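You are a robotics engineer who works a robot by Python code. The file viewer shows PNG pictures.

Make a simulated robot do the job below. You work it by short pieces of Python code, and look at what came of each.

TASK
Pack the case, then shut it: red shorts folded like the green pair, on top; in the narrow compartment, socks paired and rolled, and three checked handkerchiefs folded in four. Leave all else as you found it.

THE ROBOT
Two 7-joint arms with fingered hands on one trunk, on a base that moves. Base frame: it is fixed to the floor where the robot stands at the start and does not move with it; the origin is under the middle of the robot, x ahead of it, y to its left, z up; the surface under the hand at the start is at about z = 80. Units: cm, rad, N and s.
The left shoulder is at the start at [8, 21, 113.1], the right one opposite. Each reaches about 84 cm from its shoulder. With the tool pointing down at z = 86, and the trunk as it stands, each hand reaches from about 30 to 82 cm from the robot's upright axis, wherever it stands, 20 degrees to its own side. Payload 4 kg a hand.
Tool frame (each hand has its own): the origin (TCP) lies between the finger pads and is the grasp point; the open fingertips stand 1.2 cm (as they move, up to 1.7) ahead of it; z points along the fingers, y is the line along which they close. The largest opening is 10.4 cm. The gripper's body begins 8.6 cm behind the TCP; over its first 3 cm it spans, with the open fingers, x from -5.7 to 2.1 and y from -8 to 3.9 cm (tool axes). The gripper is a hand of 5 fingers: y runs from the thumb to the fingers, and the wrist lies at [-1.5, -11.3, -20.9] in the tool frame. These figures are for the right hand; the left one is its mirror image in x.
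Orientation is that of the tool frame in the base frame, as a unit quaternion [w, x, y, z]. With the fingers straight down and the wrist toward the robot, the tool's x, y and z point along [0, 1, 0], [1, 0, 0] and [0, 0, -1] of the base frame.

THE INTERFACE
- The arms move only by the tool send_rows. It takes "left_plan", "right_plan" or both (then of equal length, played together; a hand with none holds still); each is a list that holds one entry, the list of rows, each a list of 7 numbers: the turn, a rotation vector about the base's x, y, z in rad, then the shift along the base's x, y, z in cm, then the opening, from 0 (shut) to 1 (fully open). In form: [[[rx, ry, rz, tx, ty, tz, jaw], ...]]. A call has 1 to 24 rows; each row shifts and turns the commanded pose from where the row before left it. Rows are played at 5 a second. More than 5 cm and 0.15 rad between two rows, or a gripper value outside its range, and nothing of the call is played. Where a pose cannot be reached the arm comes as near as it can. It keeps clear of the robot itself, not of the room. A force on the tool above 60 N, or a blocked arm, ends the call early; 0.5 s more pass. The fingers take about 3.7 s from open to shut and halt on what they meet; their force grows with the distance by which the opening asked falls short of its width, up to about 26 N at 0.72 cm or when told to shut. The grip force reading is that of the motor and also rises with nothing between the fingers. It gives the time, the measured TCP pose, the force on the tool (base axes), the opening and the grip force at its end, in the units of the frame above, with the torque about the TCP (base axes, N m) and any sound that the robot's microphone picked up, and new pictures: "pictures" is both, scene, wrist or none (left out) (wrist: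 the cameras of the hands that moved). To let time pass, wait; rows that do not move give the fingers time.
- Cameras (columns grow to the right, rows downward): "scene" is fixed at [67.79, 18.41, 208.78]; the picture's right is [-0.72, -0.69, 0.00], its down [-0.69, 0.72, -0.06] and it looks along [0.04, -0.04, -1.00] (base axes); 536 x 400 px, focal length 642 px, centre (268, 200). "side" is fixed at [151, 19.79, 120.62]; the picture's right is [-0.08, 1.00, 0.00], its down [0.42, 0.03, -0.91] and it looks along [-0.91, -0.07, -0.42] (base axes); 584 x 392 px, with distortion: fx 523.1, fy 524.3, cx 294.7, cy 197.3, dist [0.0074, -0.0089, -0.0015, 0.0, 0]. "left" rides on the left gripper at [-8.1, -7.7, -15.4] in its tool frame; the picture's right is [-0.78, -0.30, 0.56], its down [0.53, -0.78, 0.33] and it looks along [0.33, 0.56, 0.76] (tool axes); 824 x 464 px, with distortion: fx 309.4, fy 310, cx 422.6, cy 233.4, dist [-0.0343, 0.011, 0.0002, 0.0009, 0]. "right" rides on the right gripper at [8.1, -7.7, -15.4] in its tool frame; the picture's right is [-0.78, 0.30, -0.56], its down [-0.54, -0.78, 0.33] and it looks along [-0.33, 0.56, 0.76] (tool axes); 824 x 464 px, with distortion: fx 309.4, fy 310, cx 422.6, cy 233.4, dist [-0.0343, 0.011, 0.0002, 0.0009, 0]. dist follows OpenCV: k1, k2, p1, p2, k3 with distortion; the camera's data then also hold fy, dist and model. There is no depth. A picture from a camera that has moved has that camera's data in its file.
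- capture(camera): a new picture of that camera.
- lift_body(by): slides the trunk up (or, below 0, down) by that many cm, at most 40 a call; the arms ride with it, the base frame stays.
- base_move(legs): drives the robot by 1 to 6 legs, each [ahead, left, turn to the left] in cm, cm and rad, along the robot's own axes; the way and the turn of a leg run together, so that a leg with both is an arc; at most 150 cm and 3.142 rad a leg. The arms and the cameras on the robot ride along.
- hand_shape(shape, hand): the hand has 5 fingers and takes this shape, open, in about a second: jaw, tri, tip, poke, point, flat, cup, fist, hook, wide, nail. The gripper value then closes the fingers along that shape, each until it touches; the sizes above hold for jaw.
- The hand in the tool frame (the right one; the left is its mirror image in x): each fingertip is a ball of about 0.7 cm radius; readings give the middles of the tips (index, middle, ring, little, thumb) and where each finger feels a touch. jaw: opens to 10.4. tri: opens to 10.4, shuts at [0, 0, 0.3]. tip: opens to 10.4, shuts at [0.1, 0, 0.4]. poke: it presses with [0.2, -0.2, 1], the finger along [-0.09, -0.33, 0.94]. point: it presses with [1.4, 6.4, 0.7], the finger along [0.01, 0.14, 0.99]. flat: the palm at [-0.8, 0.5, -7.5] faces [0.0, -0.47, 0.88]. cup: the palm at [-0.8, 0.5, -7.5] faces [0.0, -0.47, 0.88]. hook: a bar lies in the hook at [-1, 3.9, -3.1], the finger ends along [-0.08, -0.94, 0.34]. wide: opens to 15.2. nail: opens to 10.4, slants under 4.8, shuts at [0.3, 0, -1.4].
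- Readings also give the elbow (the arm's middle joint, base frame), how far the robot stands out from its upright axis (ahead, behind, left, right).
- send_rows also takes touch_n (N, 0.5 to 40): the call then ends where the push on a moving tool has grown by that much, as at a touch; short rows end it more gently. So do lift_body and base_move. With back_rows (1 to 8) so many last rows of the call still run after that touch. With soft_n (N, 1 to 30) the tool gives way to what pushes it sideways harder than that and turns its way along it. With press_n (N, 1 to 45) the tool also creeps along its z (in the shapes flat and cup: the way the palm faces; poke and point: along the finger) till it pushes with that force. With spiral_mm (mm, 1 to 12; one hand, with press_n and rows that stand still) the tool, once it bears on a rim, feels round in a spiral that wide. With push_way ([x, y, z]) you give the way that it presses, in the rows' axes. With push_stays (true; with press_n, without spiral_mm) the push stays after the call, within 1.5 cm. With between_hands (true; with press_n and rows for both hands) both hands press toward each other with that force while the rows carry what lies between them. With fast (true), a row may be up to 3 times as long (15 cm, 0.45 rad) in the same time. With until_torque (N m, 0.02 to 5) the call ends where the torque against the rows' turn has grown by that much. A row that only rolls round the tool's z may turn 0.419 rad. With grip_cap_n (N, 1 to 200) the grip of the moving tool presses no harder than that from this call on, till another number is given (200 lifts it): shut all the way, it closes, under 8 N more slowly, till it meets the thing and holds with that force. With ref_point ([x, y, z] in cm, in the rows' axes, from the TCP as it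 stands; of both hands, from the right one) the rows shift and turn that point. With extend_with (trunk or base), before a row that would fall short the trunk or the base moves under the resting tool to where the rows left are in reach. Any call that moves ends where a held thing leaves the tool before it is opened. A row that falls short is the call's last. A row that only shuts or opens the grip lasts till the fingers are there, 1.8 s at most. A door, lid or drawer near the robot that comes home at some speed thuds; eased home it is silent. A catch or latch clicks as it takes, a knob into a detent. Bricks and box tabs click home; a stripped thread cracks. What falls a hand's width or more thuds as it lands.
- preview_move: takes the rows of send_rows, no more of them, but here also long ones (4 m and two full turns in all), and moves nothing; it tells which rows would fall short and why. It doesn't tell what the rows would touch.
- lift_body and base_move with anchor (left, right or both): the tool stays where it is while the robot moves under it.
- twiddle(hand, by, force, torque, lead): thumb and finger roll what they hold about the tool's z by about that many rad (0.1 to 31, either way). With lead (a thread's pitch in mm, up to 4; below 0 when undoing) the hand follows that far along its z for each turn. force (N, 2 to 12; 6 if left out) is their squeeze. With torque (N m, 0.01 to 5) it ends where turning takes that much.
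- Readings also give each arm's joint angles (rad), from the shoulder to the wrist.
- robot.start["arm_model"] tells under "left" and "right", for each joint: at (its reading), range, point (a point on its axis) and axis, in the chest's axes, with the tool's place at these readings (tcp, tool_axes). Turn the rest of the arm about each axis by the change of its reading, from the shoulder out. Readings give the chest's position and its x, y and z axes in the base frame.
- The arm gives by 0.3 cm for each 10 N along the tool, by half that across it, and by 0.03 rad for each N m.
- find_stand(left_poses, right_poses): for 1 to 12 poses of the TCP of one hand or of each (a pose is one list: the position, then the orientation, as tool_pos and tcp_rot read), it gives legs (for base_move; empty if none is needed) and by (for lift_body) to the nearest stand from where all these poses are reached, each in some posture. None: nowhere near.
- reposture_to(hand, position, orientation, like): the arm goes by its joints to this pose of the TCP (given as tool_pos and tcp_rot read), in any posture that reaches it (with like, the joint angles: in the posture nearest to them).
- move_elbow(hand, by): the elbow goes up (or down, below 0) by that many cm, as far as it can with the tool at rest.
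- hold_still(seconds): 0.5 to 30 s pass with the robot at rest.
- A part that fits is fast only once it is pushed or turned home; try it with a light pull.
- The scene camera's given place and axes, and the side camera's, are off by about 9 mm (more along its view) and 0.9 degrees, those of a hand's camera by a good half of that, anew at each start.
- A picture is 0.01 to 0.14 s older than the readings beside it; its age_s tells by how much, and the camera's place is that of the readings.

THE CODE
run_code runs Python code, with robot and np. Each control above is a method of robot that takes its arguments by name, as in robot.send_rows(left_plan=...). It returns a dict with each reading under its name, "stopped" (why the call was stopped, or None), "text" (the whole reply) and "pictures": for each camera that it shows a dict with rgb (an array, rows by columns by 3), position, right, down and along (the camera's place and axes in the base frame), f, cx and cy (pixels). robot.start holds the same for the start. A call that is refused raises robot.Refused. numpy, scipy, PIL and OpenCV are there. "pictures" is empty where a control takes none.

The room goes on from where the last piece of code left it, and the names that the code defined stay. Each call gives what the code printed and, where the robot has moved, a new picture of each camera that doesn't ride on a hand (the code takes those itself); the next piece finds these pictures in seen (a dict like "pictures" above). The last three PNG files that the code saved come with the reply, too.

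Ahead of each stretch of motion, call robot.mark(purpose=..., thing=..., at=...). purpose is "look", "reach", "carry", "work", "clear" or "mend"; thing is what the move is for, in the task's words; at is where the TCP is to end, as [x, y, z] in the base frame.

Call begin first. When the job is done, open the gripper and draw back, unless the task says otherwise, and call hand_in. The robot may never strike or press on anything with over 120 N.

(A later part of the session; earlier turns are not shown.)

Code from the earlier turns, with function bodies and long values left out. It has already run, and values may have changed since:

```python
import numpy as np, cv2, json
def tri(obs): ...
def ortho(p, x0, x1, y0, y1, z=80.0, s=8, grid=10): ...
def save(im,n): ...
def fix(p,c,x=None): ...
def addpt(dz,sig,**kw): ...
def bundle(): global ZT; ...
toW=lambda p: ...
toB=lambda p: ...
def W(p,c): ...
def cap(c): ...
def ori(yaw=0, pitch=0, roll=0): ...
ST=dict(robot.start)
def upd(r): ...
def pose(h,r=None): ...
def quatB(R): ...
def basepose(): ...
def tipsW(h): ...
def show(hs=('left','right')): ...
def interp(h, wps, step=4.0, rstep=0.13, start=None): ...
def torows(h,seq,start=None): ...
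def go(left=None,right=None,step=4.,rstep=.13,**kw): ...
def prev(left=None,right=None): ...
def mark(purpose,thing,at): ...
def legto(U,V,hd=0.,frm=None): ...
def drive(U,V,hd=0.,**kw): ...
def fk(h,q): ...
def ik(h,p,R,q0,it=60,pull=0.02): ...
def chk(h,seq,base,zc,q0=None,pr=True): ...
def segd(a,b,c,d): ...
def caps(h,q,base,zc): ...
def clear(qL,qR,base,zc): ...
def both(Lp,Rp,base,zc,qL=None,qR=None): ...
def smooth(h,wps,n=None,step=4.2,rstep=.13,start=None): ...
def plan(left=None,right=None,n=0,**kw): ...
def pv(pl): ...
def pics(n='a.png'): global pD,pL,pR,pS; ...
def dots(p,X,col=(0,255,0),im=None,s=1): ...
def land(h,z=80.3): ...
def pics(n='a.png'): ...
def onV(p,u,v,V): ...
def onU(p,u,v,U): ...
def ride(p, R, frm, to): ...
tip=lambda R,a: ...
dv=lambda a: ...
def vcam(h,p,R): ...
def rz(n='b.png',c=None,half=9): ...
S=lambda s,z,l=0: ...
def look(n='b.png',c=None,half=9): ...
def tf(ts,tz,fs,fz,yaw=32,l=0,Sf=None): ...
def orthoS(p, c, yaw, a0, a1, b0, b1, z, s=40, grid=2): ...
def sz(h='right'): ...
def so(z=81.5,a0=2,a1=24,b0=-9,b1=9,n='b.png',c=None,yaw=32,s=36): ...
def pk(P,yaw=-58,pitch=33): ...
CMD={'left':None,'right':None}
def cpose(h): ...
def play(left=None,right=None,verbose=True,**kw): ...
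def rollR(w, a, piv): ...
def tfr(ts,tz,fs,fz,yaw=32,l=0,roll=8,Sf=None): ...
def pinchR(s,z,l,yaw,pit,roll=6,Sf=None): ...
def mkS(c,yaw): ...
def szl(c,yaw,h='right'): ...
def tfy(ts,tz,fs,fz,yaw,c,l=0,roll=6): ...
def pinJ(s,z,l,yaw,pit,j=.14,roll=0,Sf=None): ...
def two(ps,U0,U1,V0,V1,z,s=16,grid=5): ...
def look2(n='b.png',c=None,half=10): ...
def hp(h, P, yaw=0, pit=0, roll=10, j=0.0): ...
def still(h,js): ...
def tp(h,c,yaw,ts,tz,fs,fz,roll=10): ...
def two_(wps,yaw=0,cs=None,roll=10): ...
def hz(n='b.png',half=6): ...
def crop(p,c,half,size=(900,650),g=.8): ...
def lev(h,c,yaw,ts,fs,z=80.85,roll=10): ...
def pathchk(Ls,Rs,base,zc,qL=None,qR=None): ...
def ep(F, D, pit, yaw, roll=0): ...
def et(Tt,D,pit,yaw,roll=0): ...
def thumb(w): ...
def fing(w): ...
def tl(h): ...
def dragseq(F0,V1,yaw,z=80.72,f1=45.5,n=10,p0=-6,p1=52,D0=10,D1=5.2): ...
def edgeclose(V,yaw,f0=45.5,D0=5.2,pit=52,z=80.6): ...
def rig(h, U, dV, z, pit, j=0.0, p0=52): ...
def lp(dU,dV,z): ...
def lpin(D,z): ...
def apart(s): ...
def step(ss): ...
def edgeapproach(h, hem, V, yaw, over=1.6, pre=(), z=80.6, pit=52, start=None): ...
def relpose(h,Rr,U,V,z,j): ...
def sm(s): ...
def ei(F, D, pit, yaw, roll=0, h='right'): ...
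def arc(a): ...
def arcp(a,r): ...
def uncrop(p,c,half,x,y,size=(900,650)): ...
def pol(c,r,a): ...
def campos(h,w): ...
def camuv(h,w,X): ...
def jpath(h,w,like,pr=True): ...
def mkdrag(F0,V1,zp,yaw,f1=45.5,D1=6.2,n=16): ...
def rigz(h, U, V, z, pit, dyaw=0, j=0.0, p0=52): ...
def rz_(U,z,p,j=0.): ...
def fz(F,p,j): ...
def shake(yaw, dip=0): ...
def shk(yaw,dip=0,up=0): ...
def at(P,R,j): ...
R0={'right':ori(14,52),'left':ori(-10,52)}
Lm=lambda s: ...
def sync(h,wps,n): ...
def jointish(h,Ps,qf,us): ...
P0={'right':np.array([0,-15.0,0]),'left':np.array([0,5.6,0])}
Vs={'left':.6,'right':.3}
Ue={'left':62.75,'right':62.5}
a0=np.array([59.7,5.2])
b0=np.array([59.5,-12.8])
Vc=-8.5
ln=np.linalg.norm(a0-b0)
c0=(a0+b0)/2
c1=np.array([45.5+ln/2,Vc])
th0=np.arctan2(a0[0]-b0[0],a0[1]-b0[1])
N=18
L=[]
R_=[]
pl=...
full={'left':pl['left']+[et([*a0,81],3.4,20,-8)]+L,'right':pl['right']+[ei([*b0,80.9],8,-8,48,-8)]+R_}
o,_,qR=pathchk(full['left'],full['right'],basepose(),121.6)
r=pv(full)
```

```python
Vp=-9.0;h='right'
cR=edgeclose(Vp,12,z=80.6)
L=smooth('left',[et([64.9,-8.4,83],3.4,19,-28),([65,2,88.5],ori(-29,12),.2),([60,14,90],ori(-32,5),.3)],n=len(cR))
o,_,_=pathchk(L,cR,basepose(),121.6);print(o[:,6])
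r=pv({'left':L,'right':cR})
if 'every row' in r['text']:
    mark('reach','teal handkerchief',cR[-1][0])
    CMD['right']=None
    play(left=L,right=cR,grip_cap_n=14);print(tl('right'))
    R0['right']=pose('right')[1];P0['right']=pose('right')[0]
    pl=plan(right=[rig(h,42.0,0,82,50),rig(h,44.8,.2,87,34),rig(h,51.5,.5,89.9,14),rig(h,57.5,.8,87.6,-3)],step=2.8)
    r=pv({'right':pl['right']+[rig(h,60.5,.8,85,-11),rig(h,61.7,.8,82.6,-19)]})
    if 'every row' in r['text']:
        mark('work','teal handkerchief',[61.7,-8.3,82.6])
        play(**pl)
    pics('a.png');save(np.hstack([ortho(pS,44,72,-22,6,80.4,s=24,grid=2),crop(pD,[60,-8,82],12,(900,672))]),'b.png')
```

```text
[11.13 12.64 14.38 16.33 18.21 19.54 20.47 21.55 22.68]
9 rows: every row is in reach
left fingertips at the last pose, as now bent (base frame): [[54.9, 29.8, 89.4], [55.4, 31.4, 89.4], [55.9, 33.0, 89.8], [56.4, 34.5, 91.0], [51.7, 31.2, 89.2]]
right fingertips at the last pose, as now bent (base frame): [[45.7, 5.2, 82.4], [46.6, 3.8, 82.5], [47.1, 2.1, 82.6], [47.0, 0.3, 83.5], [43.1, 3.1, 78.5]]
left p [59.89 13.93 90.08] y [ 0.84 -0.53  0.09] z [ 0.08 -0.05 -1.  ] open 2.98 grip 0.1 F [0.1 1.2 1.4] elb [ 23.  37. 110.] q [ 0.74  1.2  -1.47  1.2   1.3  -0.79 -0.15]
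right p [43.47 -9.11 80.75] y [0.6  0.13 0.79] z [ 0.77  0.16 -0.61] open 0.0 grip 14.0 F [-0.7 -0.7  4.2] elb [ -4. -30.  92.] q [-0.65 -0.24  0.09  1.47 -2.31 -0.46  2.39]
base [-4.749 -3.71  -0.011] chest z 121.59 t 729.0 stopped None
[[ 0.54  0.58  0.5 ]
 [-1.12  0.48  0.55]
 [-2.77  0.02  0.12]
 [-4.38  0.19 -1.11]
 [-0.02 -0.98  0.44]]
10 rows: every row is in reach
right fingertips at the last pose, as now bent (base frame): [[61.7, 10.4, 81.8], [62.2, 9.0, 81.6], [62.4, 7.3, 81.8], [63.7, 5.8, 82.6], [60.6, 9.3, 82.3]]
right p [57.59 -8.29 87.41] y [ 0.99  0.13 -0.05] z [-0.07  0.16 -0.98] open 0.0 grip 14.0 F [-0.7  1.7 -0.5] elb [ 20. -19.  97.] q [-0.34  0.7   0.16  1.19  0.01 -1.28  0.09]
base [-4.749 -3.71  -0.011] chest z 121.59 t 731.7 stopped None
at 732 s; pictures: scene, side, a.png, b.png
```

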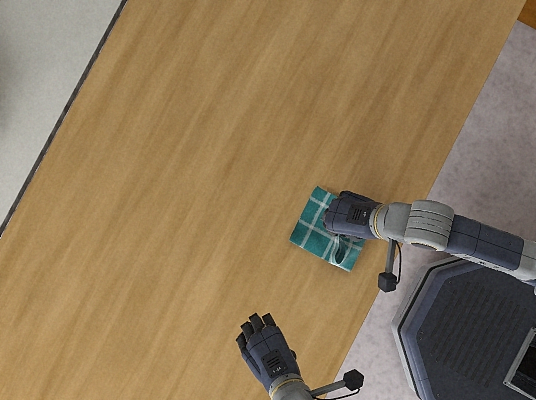

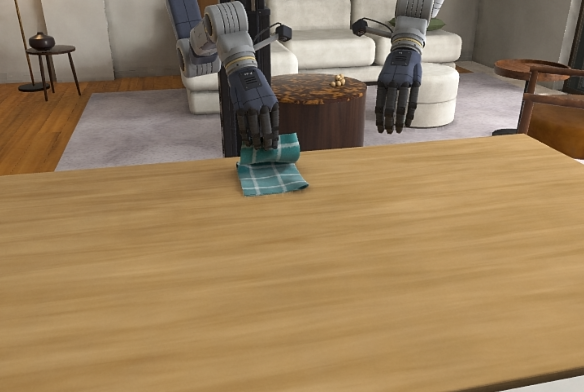

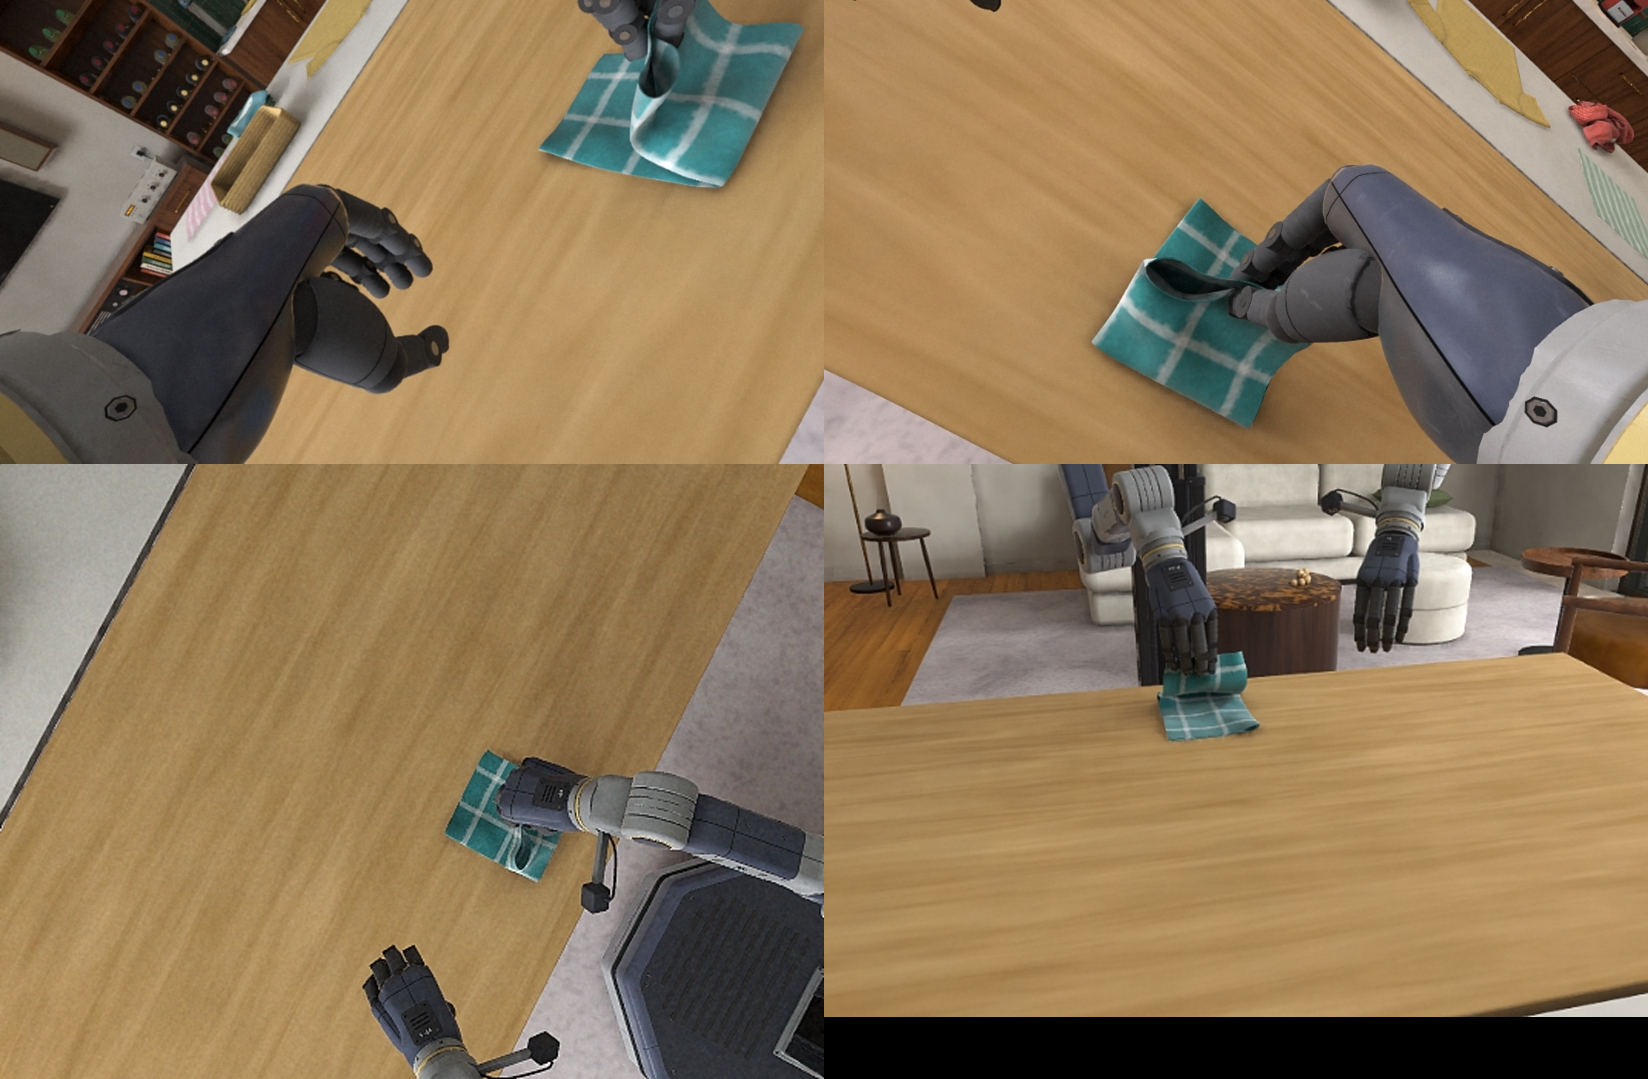

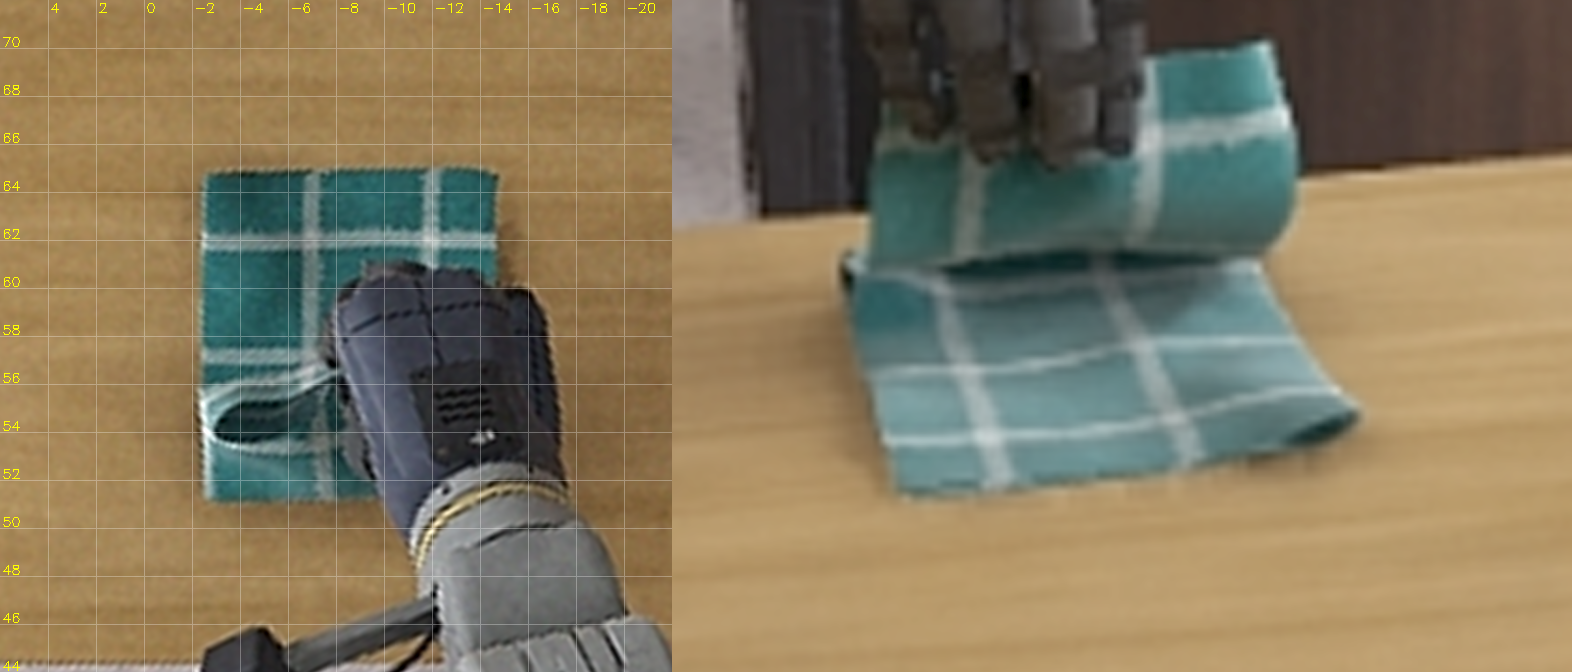

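```python
h='right';Ue_=61.9;dV=.65
pl=plan(right=[rig(h,Ue_-1.2,dV,85,-11),rig(h,Ue_,dV,82.6,-19)],step=1.8)
rel=[]
for i in range(1,9):
    j=.055*i;D=j*10.4
    rel.append(rig(h,Ue_+D*.42,dV+.06*D,82.6+.12*D,-19+1.1*i,j))
rel+=[rig(h,Ue_+2,dV,z,-8,.46) for z in(85,87)]
r=pv({'right':pl['right']+rel})
if 'every row' in r['text']:
    play(**pl,verbose=False)
    mark('clear','teal handkerchief',[63.9,-8.5,87])
    play(right=rel);pics('a.png');save(np.hstack([two([pR,pL],48,70,-19,3,80.6,s=26,grid=2),crop(pD,[59,-8,81],11,(650,572))]),'b.png')
```

```text
14 rows: every row is in reach
right fingertips at the last pose, as now bent (base frame): [[63.8, 10.8, 86.5], [64.3, 9.4, 86.3], [64.5, 7.7, 86.4], [65.7, 6.2, 87.4], [62.8, 9.8, 86.7]]
right p [63.86 -8.46 86.95] y [ 0.98  0.13 -0.13] z [-0.15  0.16 -0.98] open 4.61 grip 0.2 F [ 1.1 -0.1 -0.6] elb [ 26. -19. 103.] q [-0.26  0.98  0.16  0.71  0.02 -1.16  0.06]
base [-4.749 -3.71  -0.011] chest z 121.59 t 735.9 stopped None
at 736 s; pictures: scene, side, a.png, b.png
```

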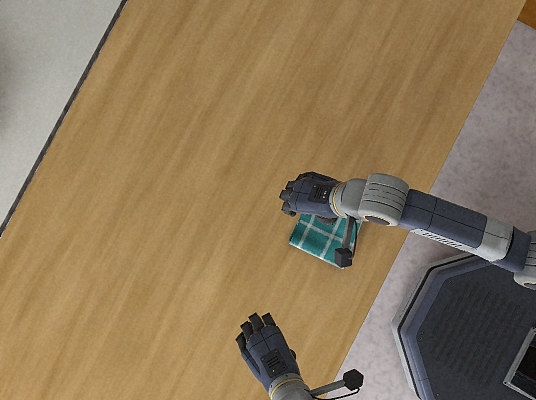

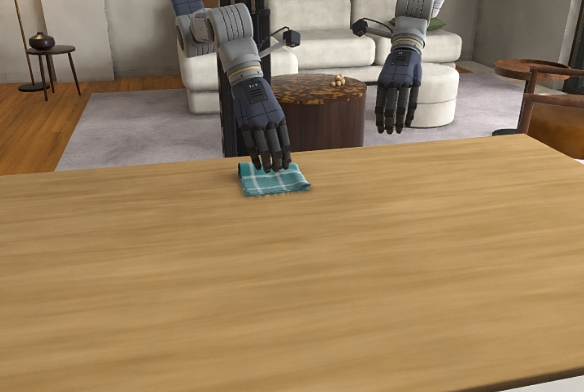

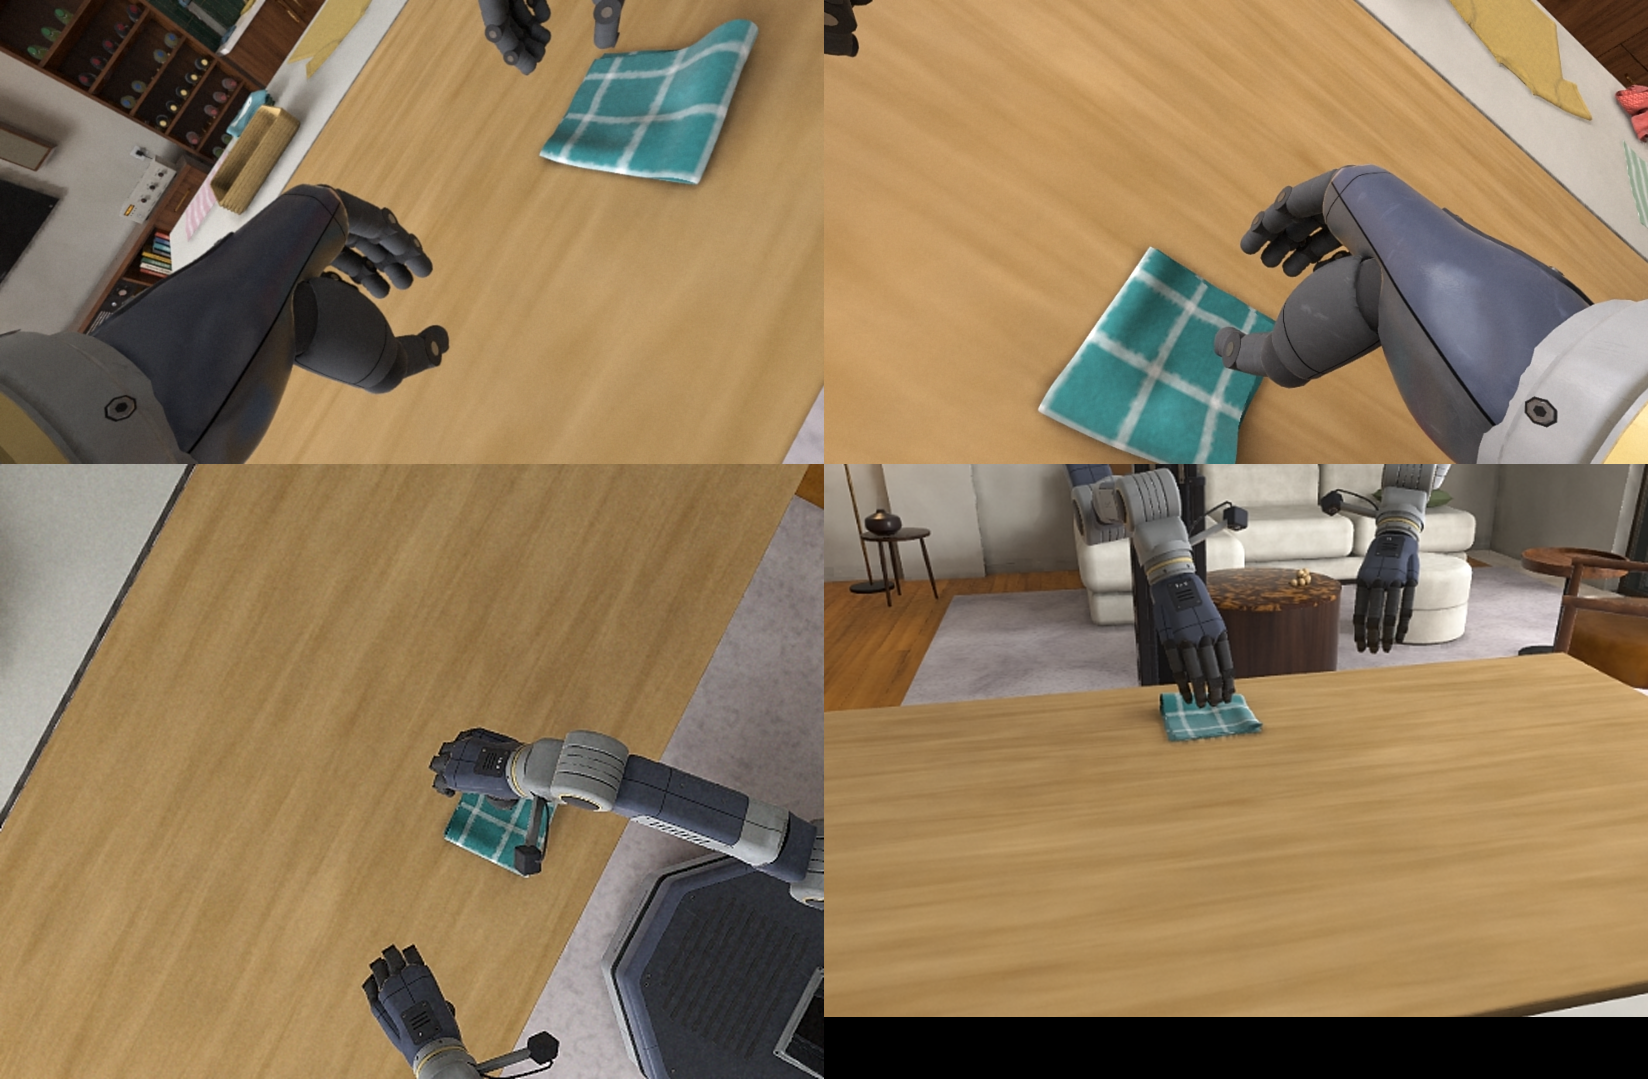

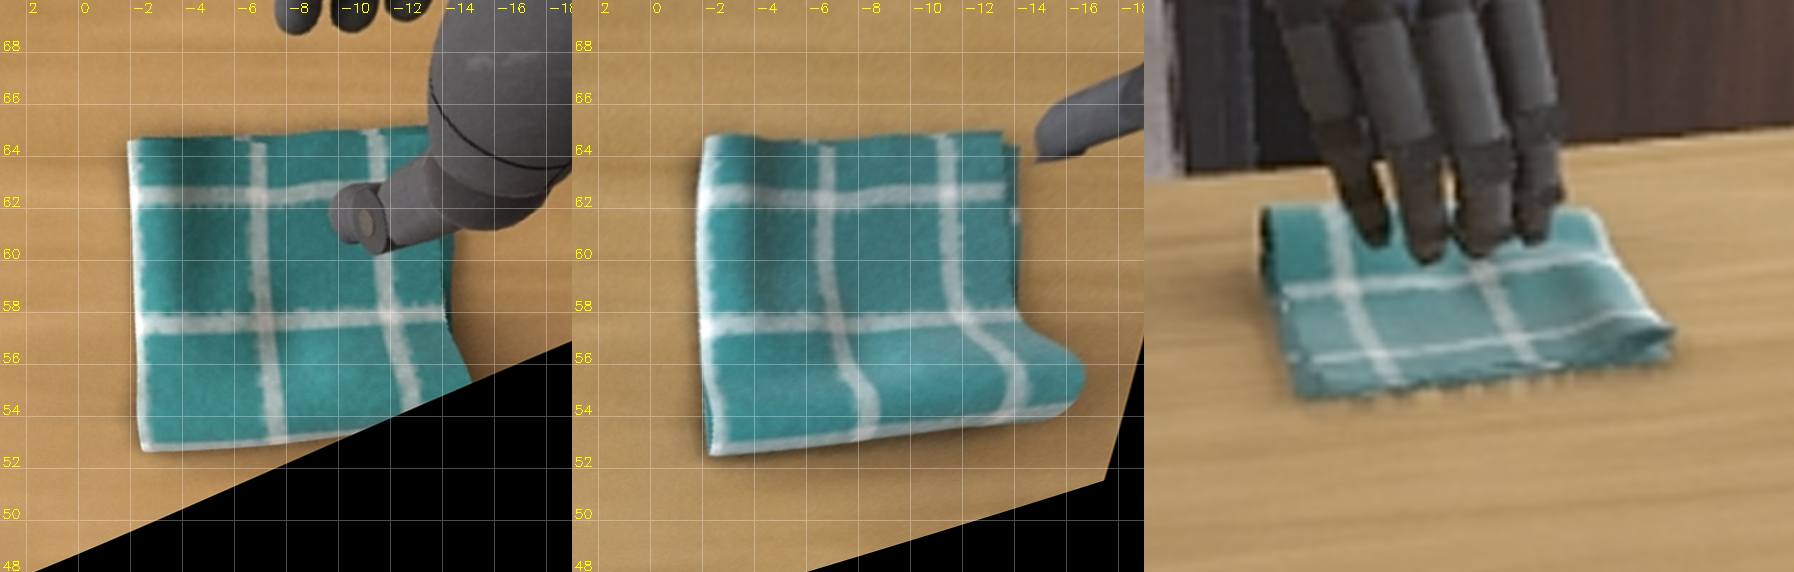

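```python
zp=80.55;F0=[57.1,-8.6];yw=12
a=smooth('right',[ep([60.5,-8.4,86],9,-7,11),ep([57.3,-8.6,83.6],10,-6,yw)],step=3)+[ep([*F0,z],10,-6,yw) for z in(82,81.1,zp)]
dR=mkdrag(F0,-8.8,zp,yw,D1=5.2,n=13)
print([thumb(w).round(1).tolist() for w in a]);print([(fing(w)[0].round(1),thumb(w)[[0,2]].round(1).tolist()) for w in dR])
L=smooth('left',[([52,13,89],ori(-48,30),.3)],n=len(a+dR))
print(max(np.linalg.norm(r_[:3]) for r_ in torows('right',a+dR)))
r=pv({'left':L,'right':a+dR})
if 'every row' in r['text']:
    mark('reach','teal handkerchief',[43.4,-8.9,80.7])
    CMD['right']=None
    play(right=a+dR);print(tipsW('right').round(2))
    pics('a.png');save(np.hstack([ortho(pS,38,62,-20,4,80.5,s=30,grid=2),crop(pR,[44,-9,79.5],9,(900,720))]),'b.png')
```

```text
[[57.7, -9.2, 87.1], [54.9, -9.6, 87.1], [52.2, -10.0, 87.2], [49.8, -10.4, 86.5], [47.6, -10.7, 84.7], [47.4, -10.7, 83.1], [47.4, -10.7, 82.2], [47.4, -10.7, 81.7]]
[(np.float64(56.1), [46.4, 81.7]), (np.float64(55.0), [45.3, 81.7]), (np.float64(53.8), [44.1, 81.7]), (np.float64(52.7), [42.9, 80.7]), (np.float64(51.5), [42.3, 79.7]), (np.float64(50.4), [41.8, 78.9]), (np.float64(49.3), [41.5, 78.1]), (np.float64(48.3), [41.2, 77.5]), (np.float64(47.4), [41.1, 77.1]), (np.float64(46.7), [41.2, 76.7]), (np.float64(46.1), [41.4, 76.5]), (np.float64(45.7), [41.7, 76.5]), (np.float64(45.5), [42.3, 76.5])]
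0.10122909661567125
21 rows: every row is in reach
left fingertips at the last pose, as now bent (base frame): [[47.6, 25.9, 89.7], [48.5, 27.3, 89.8], [49.3, 28.8, 90.1], [49.6, 30.4, 91.3], [44.5, 28.5, 87.6]]
right fingertips at the last pose, as now bent (base frame): [[46.1, 5.3, 80.9], [47.0, 3.8, 81.0], [47.5, 2.2, 81.3], [47.5, 0.5, 82.2], [43.0, 2.9, 76.1]]
right p [43.68 -9.19 78.92] y [0.6  0.13 0.79] z [ 0.77  0.17 -0.61] open 3.79 grip 0.1 F [0.4 0.2 1.6] elb [ -4. -30.  92.] q [-0.57 -0.22  0.05  1.38 -2.46 -0.48  2.53]
base [-4.749 -3.71  -0.011] chest z 121.59 t 741.1 stopped None
[[ 45.47  -8.22  80.82]
 [ 45.82  -9.9   80.97]
 [ 45.82 -11.56  80.8 ]
 [ 45.19 -13.25  81.69]
 [ 42.49  -9.4   77.04]]
at 742 s; pictures: scene, side, a.png, b.png
```

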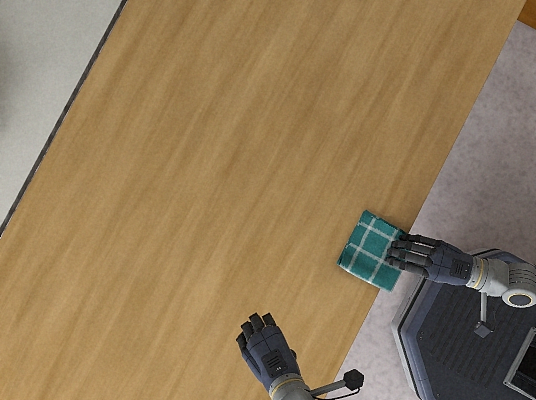

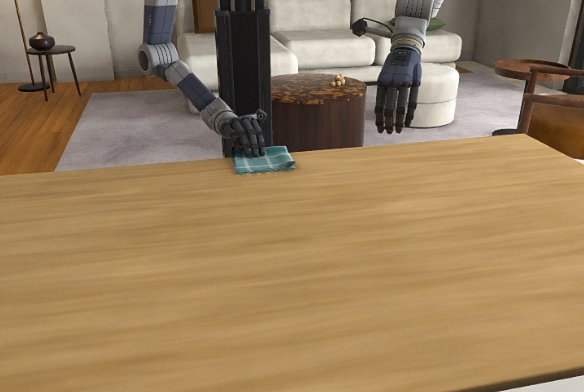

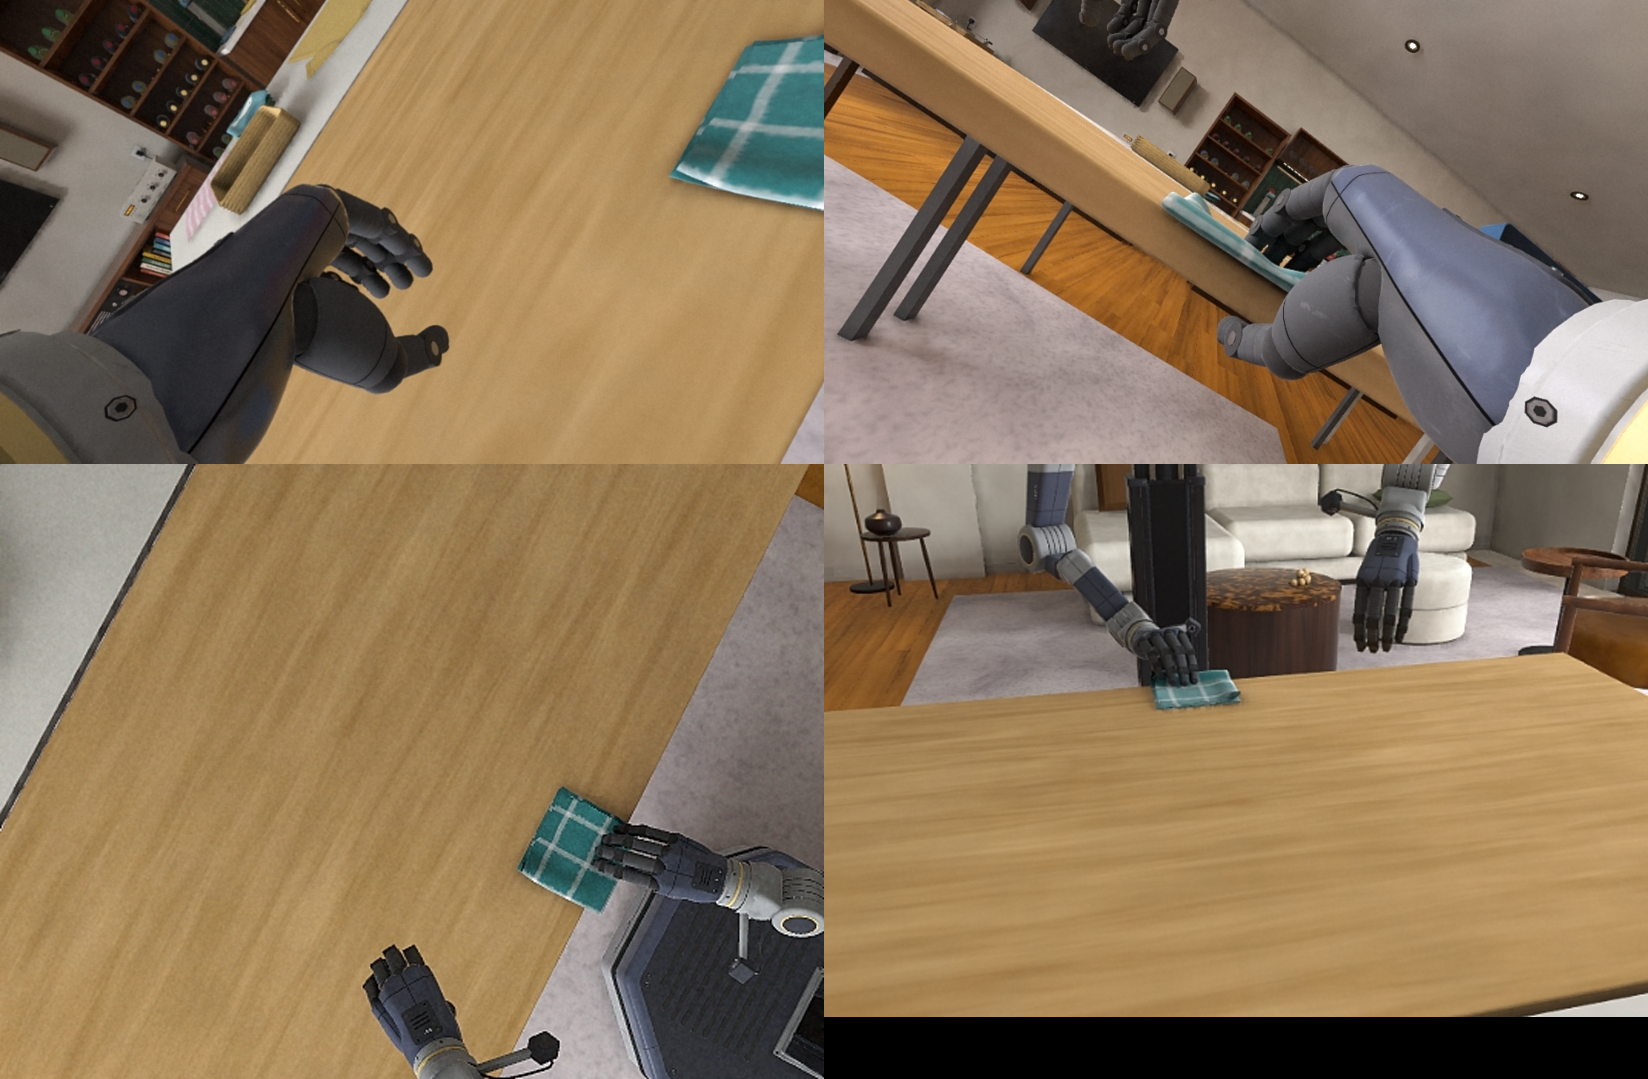

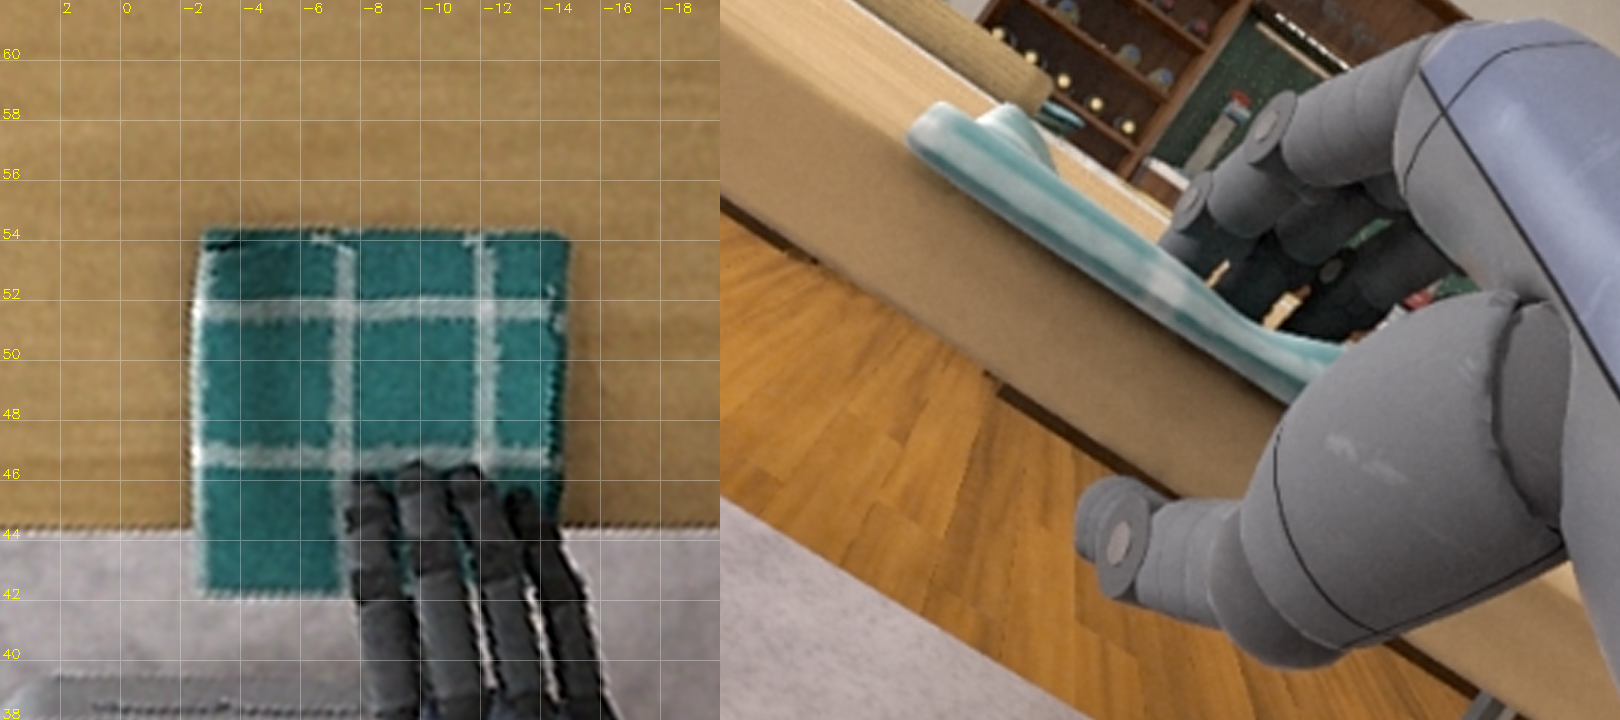

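```python
cR=edgeclose(-8.8,12,z=80.66);h='right'
CMD['right']=None
play(right=cR+[cR[-1]],grip_cap_n=14);print(tl('right'))
R0['right']=pose('right')[1];P0['right']=pose('right')[0]
wr=[rigz(h,44.2,-9.1,83.5,51),rigz(h,47.5,-12,91,44),rigz(h,51.5,-22,99,34),rigz(h,53.5,-32.5,101.5,30)]
wl=[([50,6,96],ori(-42,8),.3),([37.5,-9,100],ori(-50,10),.3)]
pl=plan(right=wr,left=wl,step=3.3)
o,qL,qR=pathchk(pl['left'],pl['right'],basepose(),121.6);print(o[:,[0,3,6]].T,qR.round(2))
r=pv(pl)
if 'every row' in r['text'] and ST['right_grip_force']>4 and o[:,6].min()>2:
    mark('carry','teal handkerchief',[77.8,-117,85])
    r=play(**pl);print(tl('right'))
    if not r['stopped'] and ST['right_grip_force']>8:
        drive(19.5,-87.5,0)
    pics('a.png');c=pose('right')[0]+[1,0,-4];save(np.hstack([crop(pR,c,11),crop(pL,c,12)]),'b.png');print(c)
```

```text
right p [43.4  -9.03 80.81] y [0.6  0.13 0.79] z [ 0.77  0.16 -0.62] open 0.0 grip 13.7 F [-0.3  0.5  3.1] elb [ -5. -30.  92.] q [-0.52 -0.24 -0.    1.47 -2.35 -0.45  2.41]
base [-4.749 -3.71  -0.011] chest z 121.59 t 744.0 stopped None
[[ 0.73  0.62  0.5 ]
 [-1.1   0.54  0.54]
 [-2.79  0.11  0.15]
 [-4.26  0.2  -1.18]
 [-0.05 -1.05  0.37]]
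[[ 0.    0.    0.    0.    0.    0.    0.    0.    0.    0.    0.  ]
 [ 0.    0.    0.    0.    0.    0.    0.    0.    0.    0.    0.  ]
 [19.08 16.21 14.13 12.75 12.37 12.9  13.79 13.61 13.31 13.5  14.09]] [ 0.1   0.5   0.4   1.77  0.54 -1.3  -0.57]
11 rows: every row is in reach
left fingertips at the last pose, as now bent (base frame): [[40.1, 0.5, 99.9], [41.1, 1.9, 99.9], [42.1, 3.3, 100.2], [42.8, 4.6, 101.6], [36.7, 3.5, 99.2]]
right fingertips at the last pose, as now bent (base frame): [[60.8, -14.7, 101.1], [61.7, -16.4, 101.1], [62.0, -18.1, 101.0], [62.3, -19.8, 102.0], [59.9, -15.9, 100.3]]
left p [ 37.44  -8.97 100.01] y [ 0.63 -0.75  0.17] z [ 0.11 -0.13 -0.99] open 2.98 grip 0.2 F [0.3 0.4 0.9] elb [ 28.  33. 112.] q [ 0.52  1.26 -1.49  2.02  0.84 -1.1   0.66]
right p [ 53.49 -32.56 101.19] y [0.86 0.12 0.5 ] z [ 0.48  0.16 -0.86] open 0.0 grip 13.9 F [-0.4  1.8 -3.2] elb [ 16. -24.  94.] q [ 0.    0.48  0.51  1.79  0.53 -1.32 -0.61]
base [-4.749 -3.71  -0.011] chest z 121.56 t 748.0 stopped None
[[ 0.77  0.4   0.53]
 [-1.12  0.49  0.41]
 [-2.82  0.04  0.09]
 [-4.26  0.2  -1.18]
 [ 0.09 -0.94  0.44]]
left p [ 61.99 -89.2   99.98] y [ 0.65 -0.74  0.17] z [ 0.11 -0.13 -0.99] open 2.98 grip 0.0 F [-0.3 -0.   0.3] elb [ 51. -48. 112.] q [ 0.52  1.26 -1.49  2.01  0.85 -1.1   0.66]
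right p [  78.37 -112.43  101.22] y [0.85 0.14 0.5 ] z [ 0.48  0.17 -0.86] open 0.0 grip 14.2 F [ 0.4 -1.1 -1.6] elb [  40. -105.   94.] q [ 0.    0.48  0.51  1.8   0.53 -1.32 -0.61]
base [ 19.97  -85.195   0.006] chest z 121.55 t 753.3 stopped None
[  79.37245994 -112.43009394   97.22      ]
at 753 s; pictures: scene, side, a.png, b.png
```

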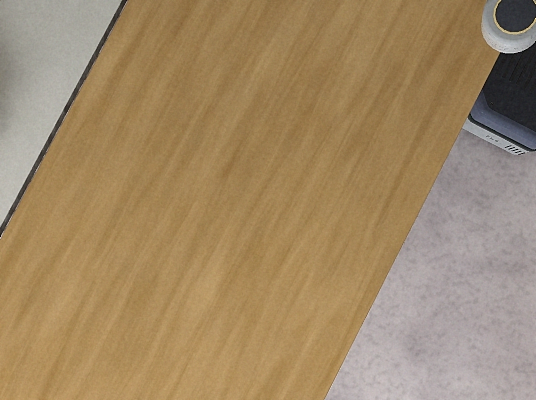

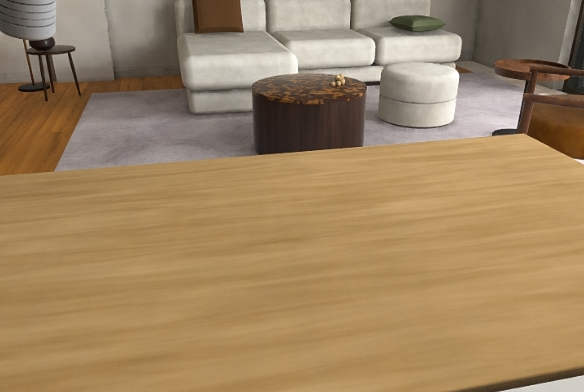

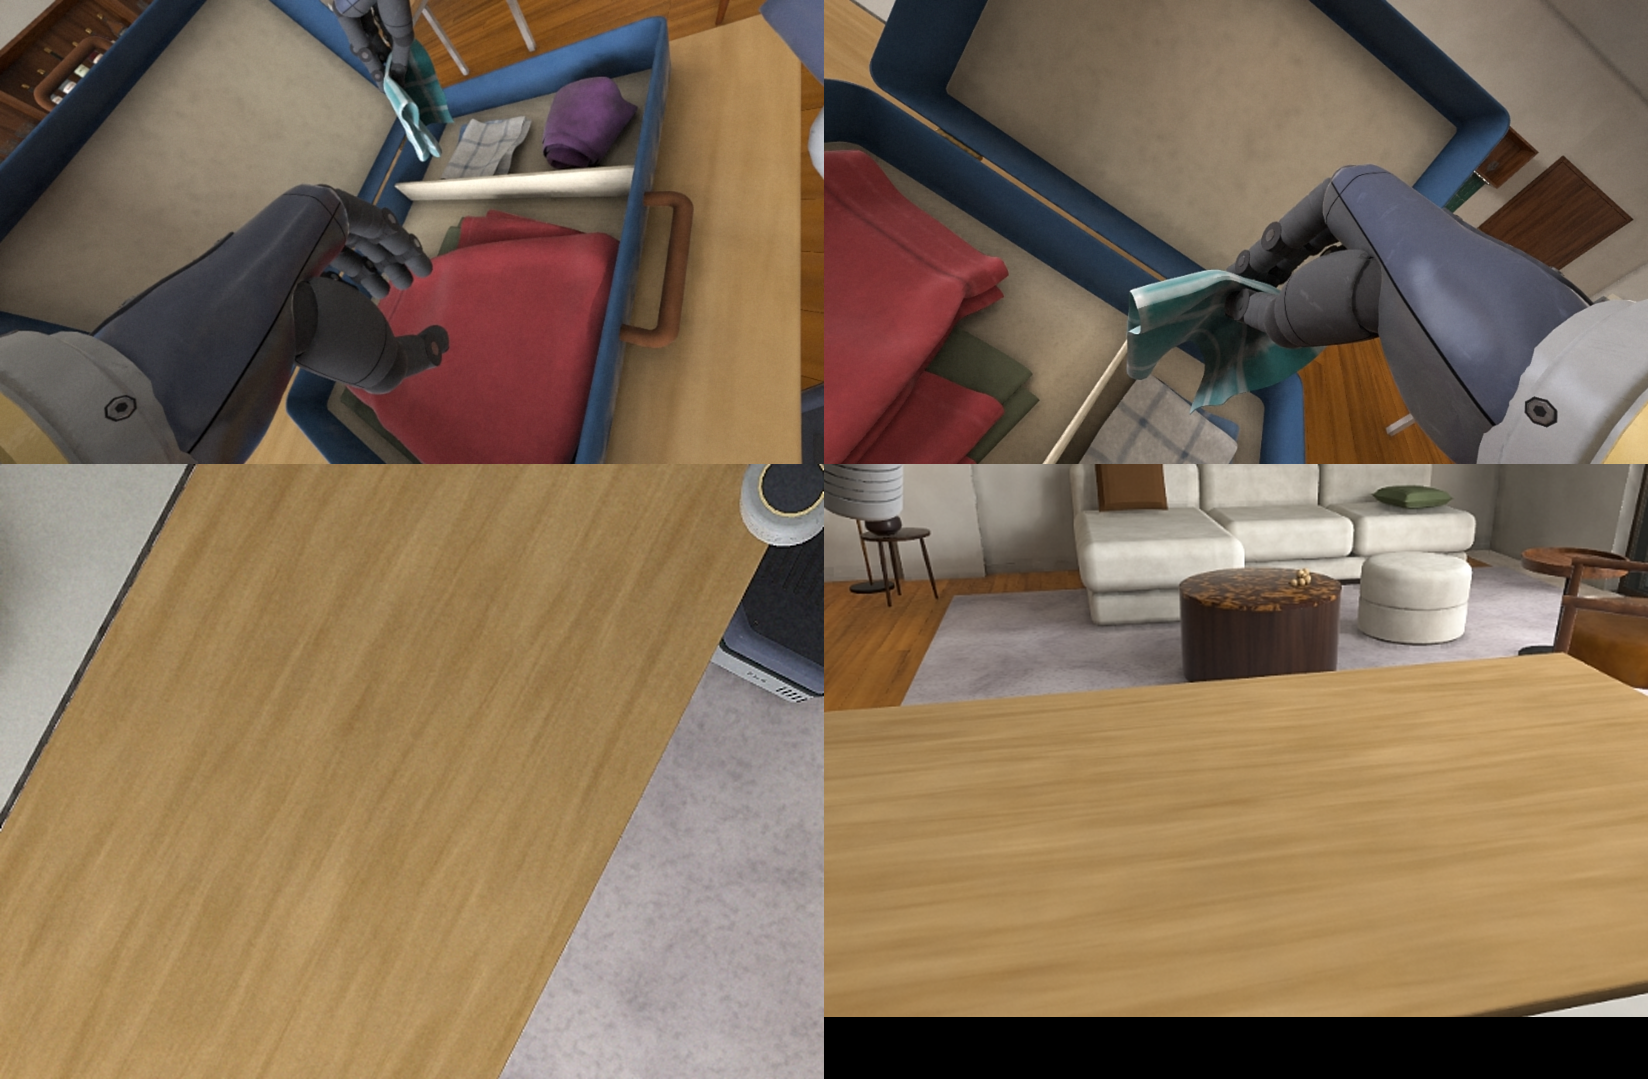

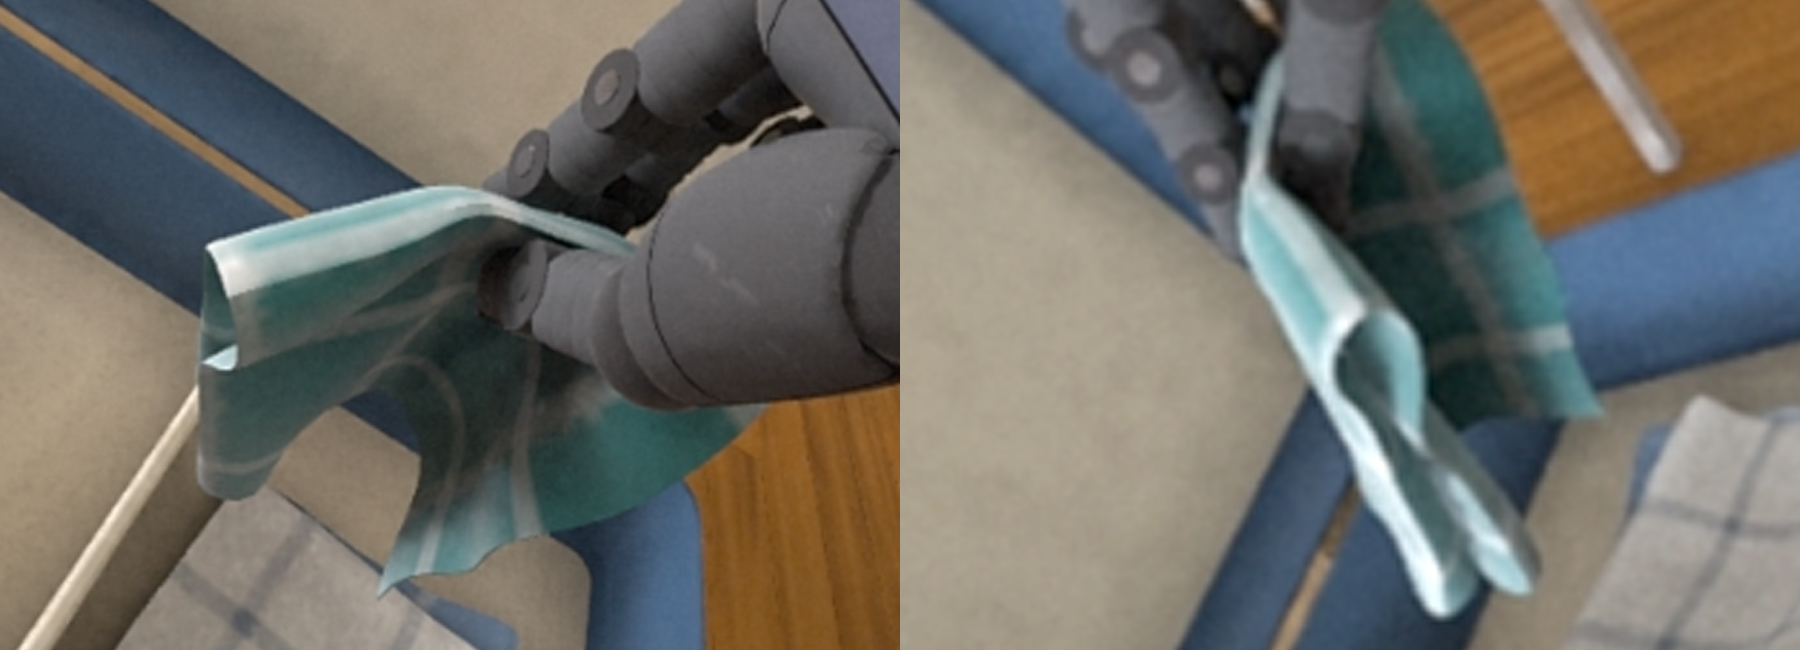

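```python
print('low right',tri([uncrop(pR,c,11,380,598),uncrop(pL,c,12,702,412)]))
print('low left a',tri([uncrop(pR,c,11,235,497),uncrop(pL,c,12,625,592)]))
print('low left b',tri([uncrop(pR,c,11,205,488),uncrop(pL,c,12,540,615)]))
print('top left',tri([uncrop(pR,c,11,212,245),uncrop(pL,c,12,470,312)]))
print('W far right',tri([uncrop(pR,c,11,0,0)[:1]+(1237-824,441),(pL,473,119)]))
save(np.hstack([crop(pR,[80,-117,82],10),crop(pL,[79,-117,82],11)]),'b.png')
print(pose('right')[0])
```

```text
low right (array([  77.3213203 , -115.20172664,   90.4103357 ]), [array([-0. ,  0.5]), array([-0.2,  0.1])])
low left a (array([  79.17794284, -110.8826228 ,   88.60162719]), [array([ 0.4, -2.8]), array([ 1.4, -0.2])])
low left b (array([  79.09584552, -109.39130138,   89.97122601]), [array([  1.2, -18.6]), array([ 9. , -2.1])])
top left (array([  73.08278742, -107.47712124,  100.83769272]), [array([-3.2,  9. ]), array([-3.8, -0.5])])
W far right (array([  82.08892421, -123.42563686,   82.95785791]), [array([0.3, 5.1]), array([-2.4,  0.7])])
[  78.37245994 -112.43009394  101.22      ]
at 753 s; pictures: b.png
```

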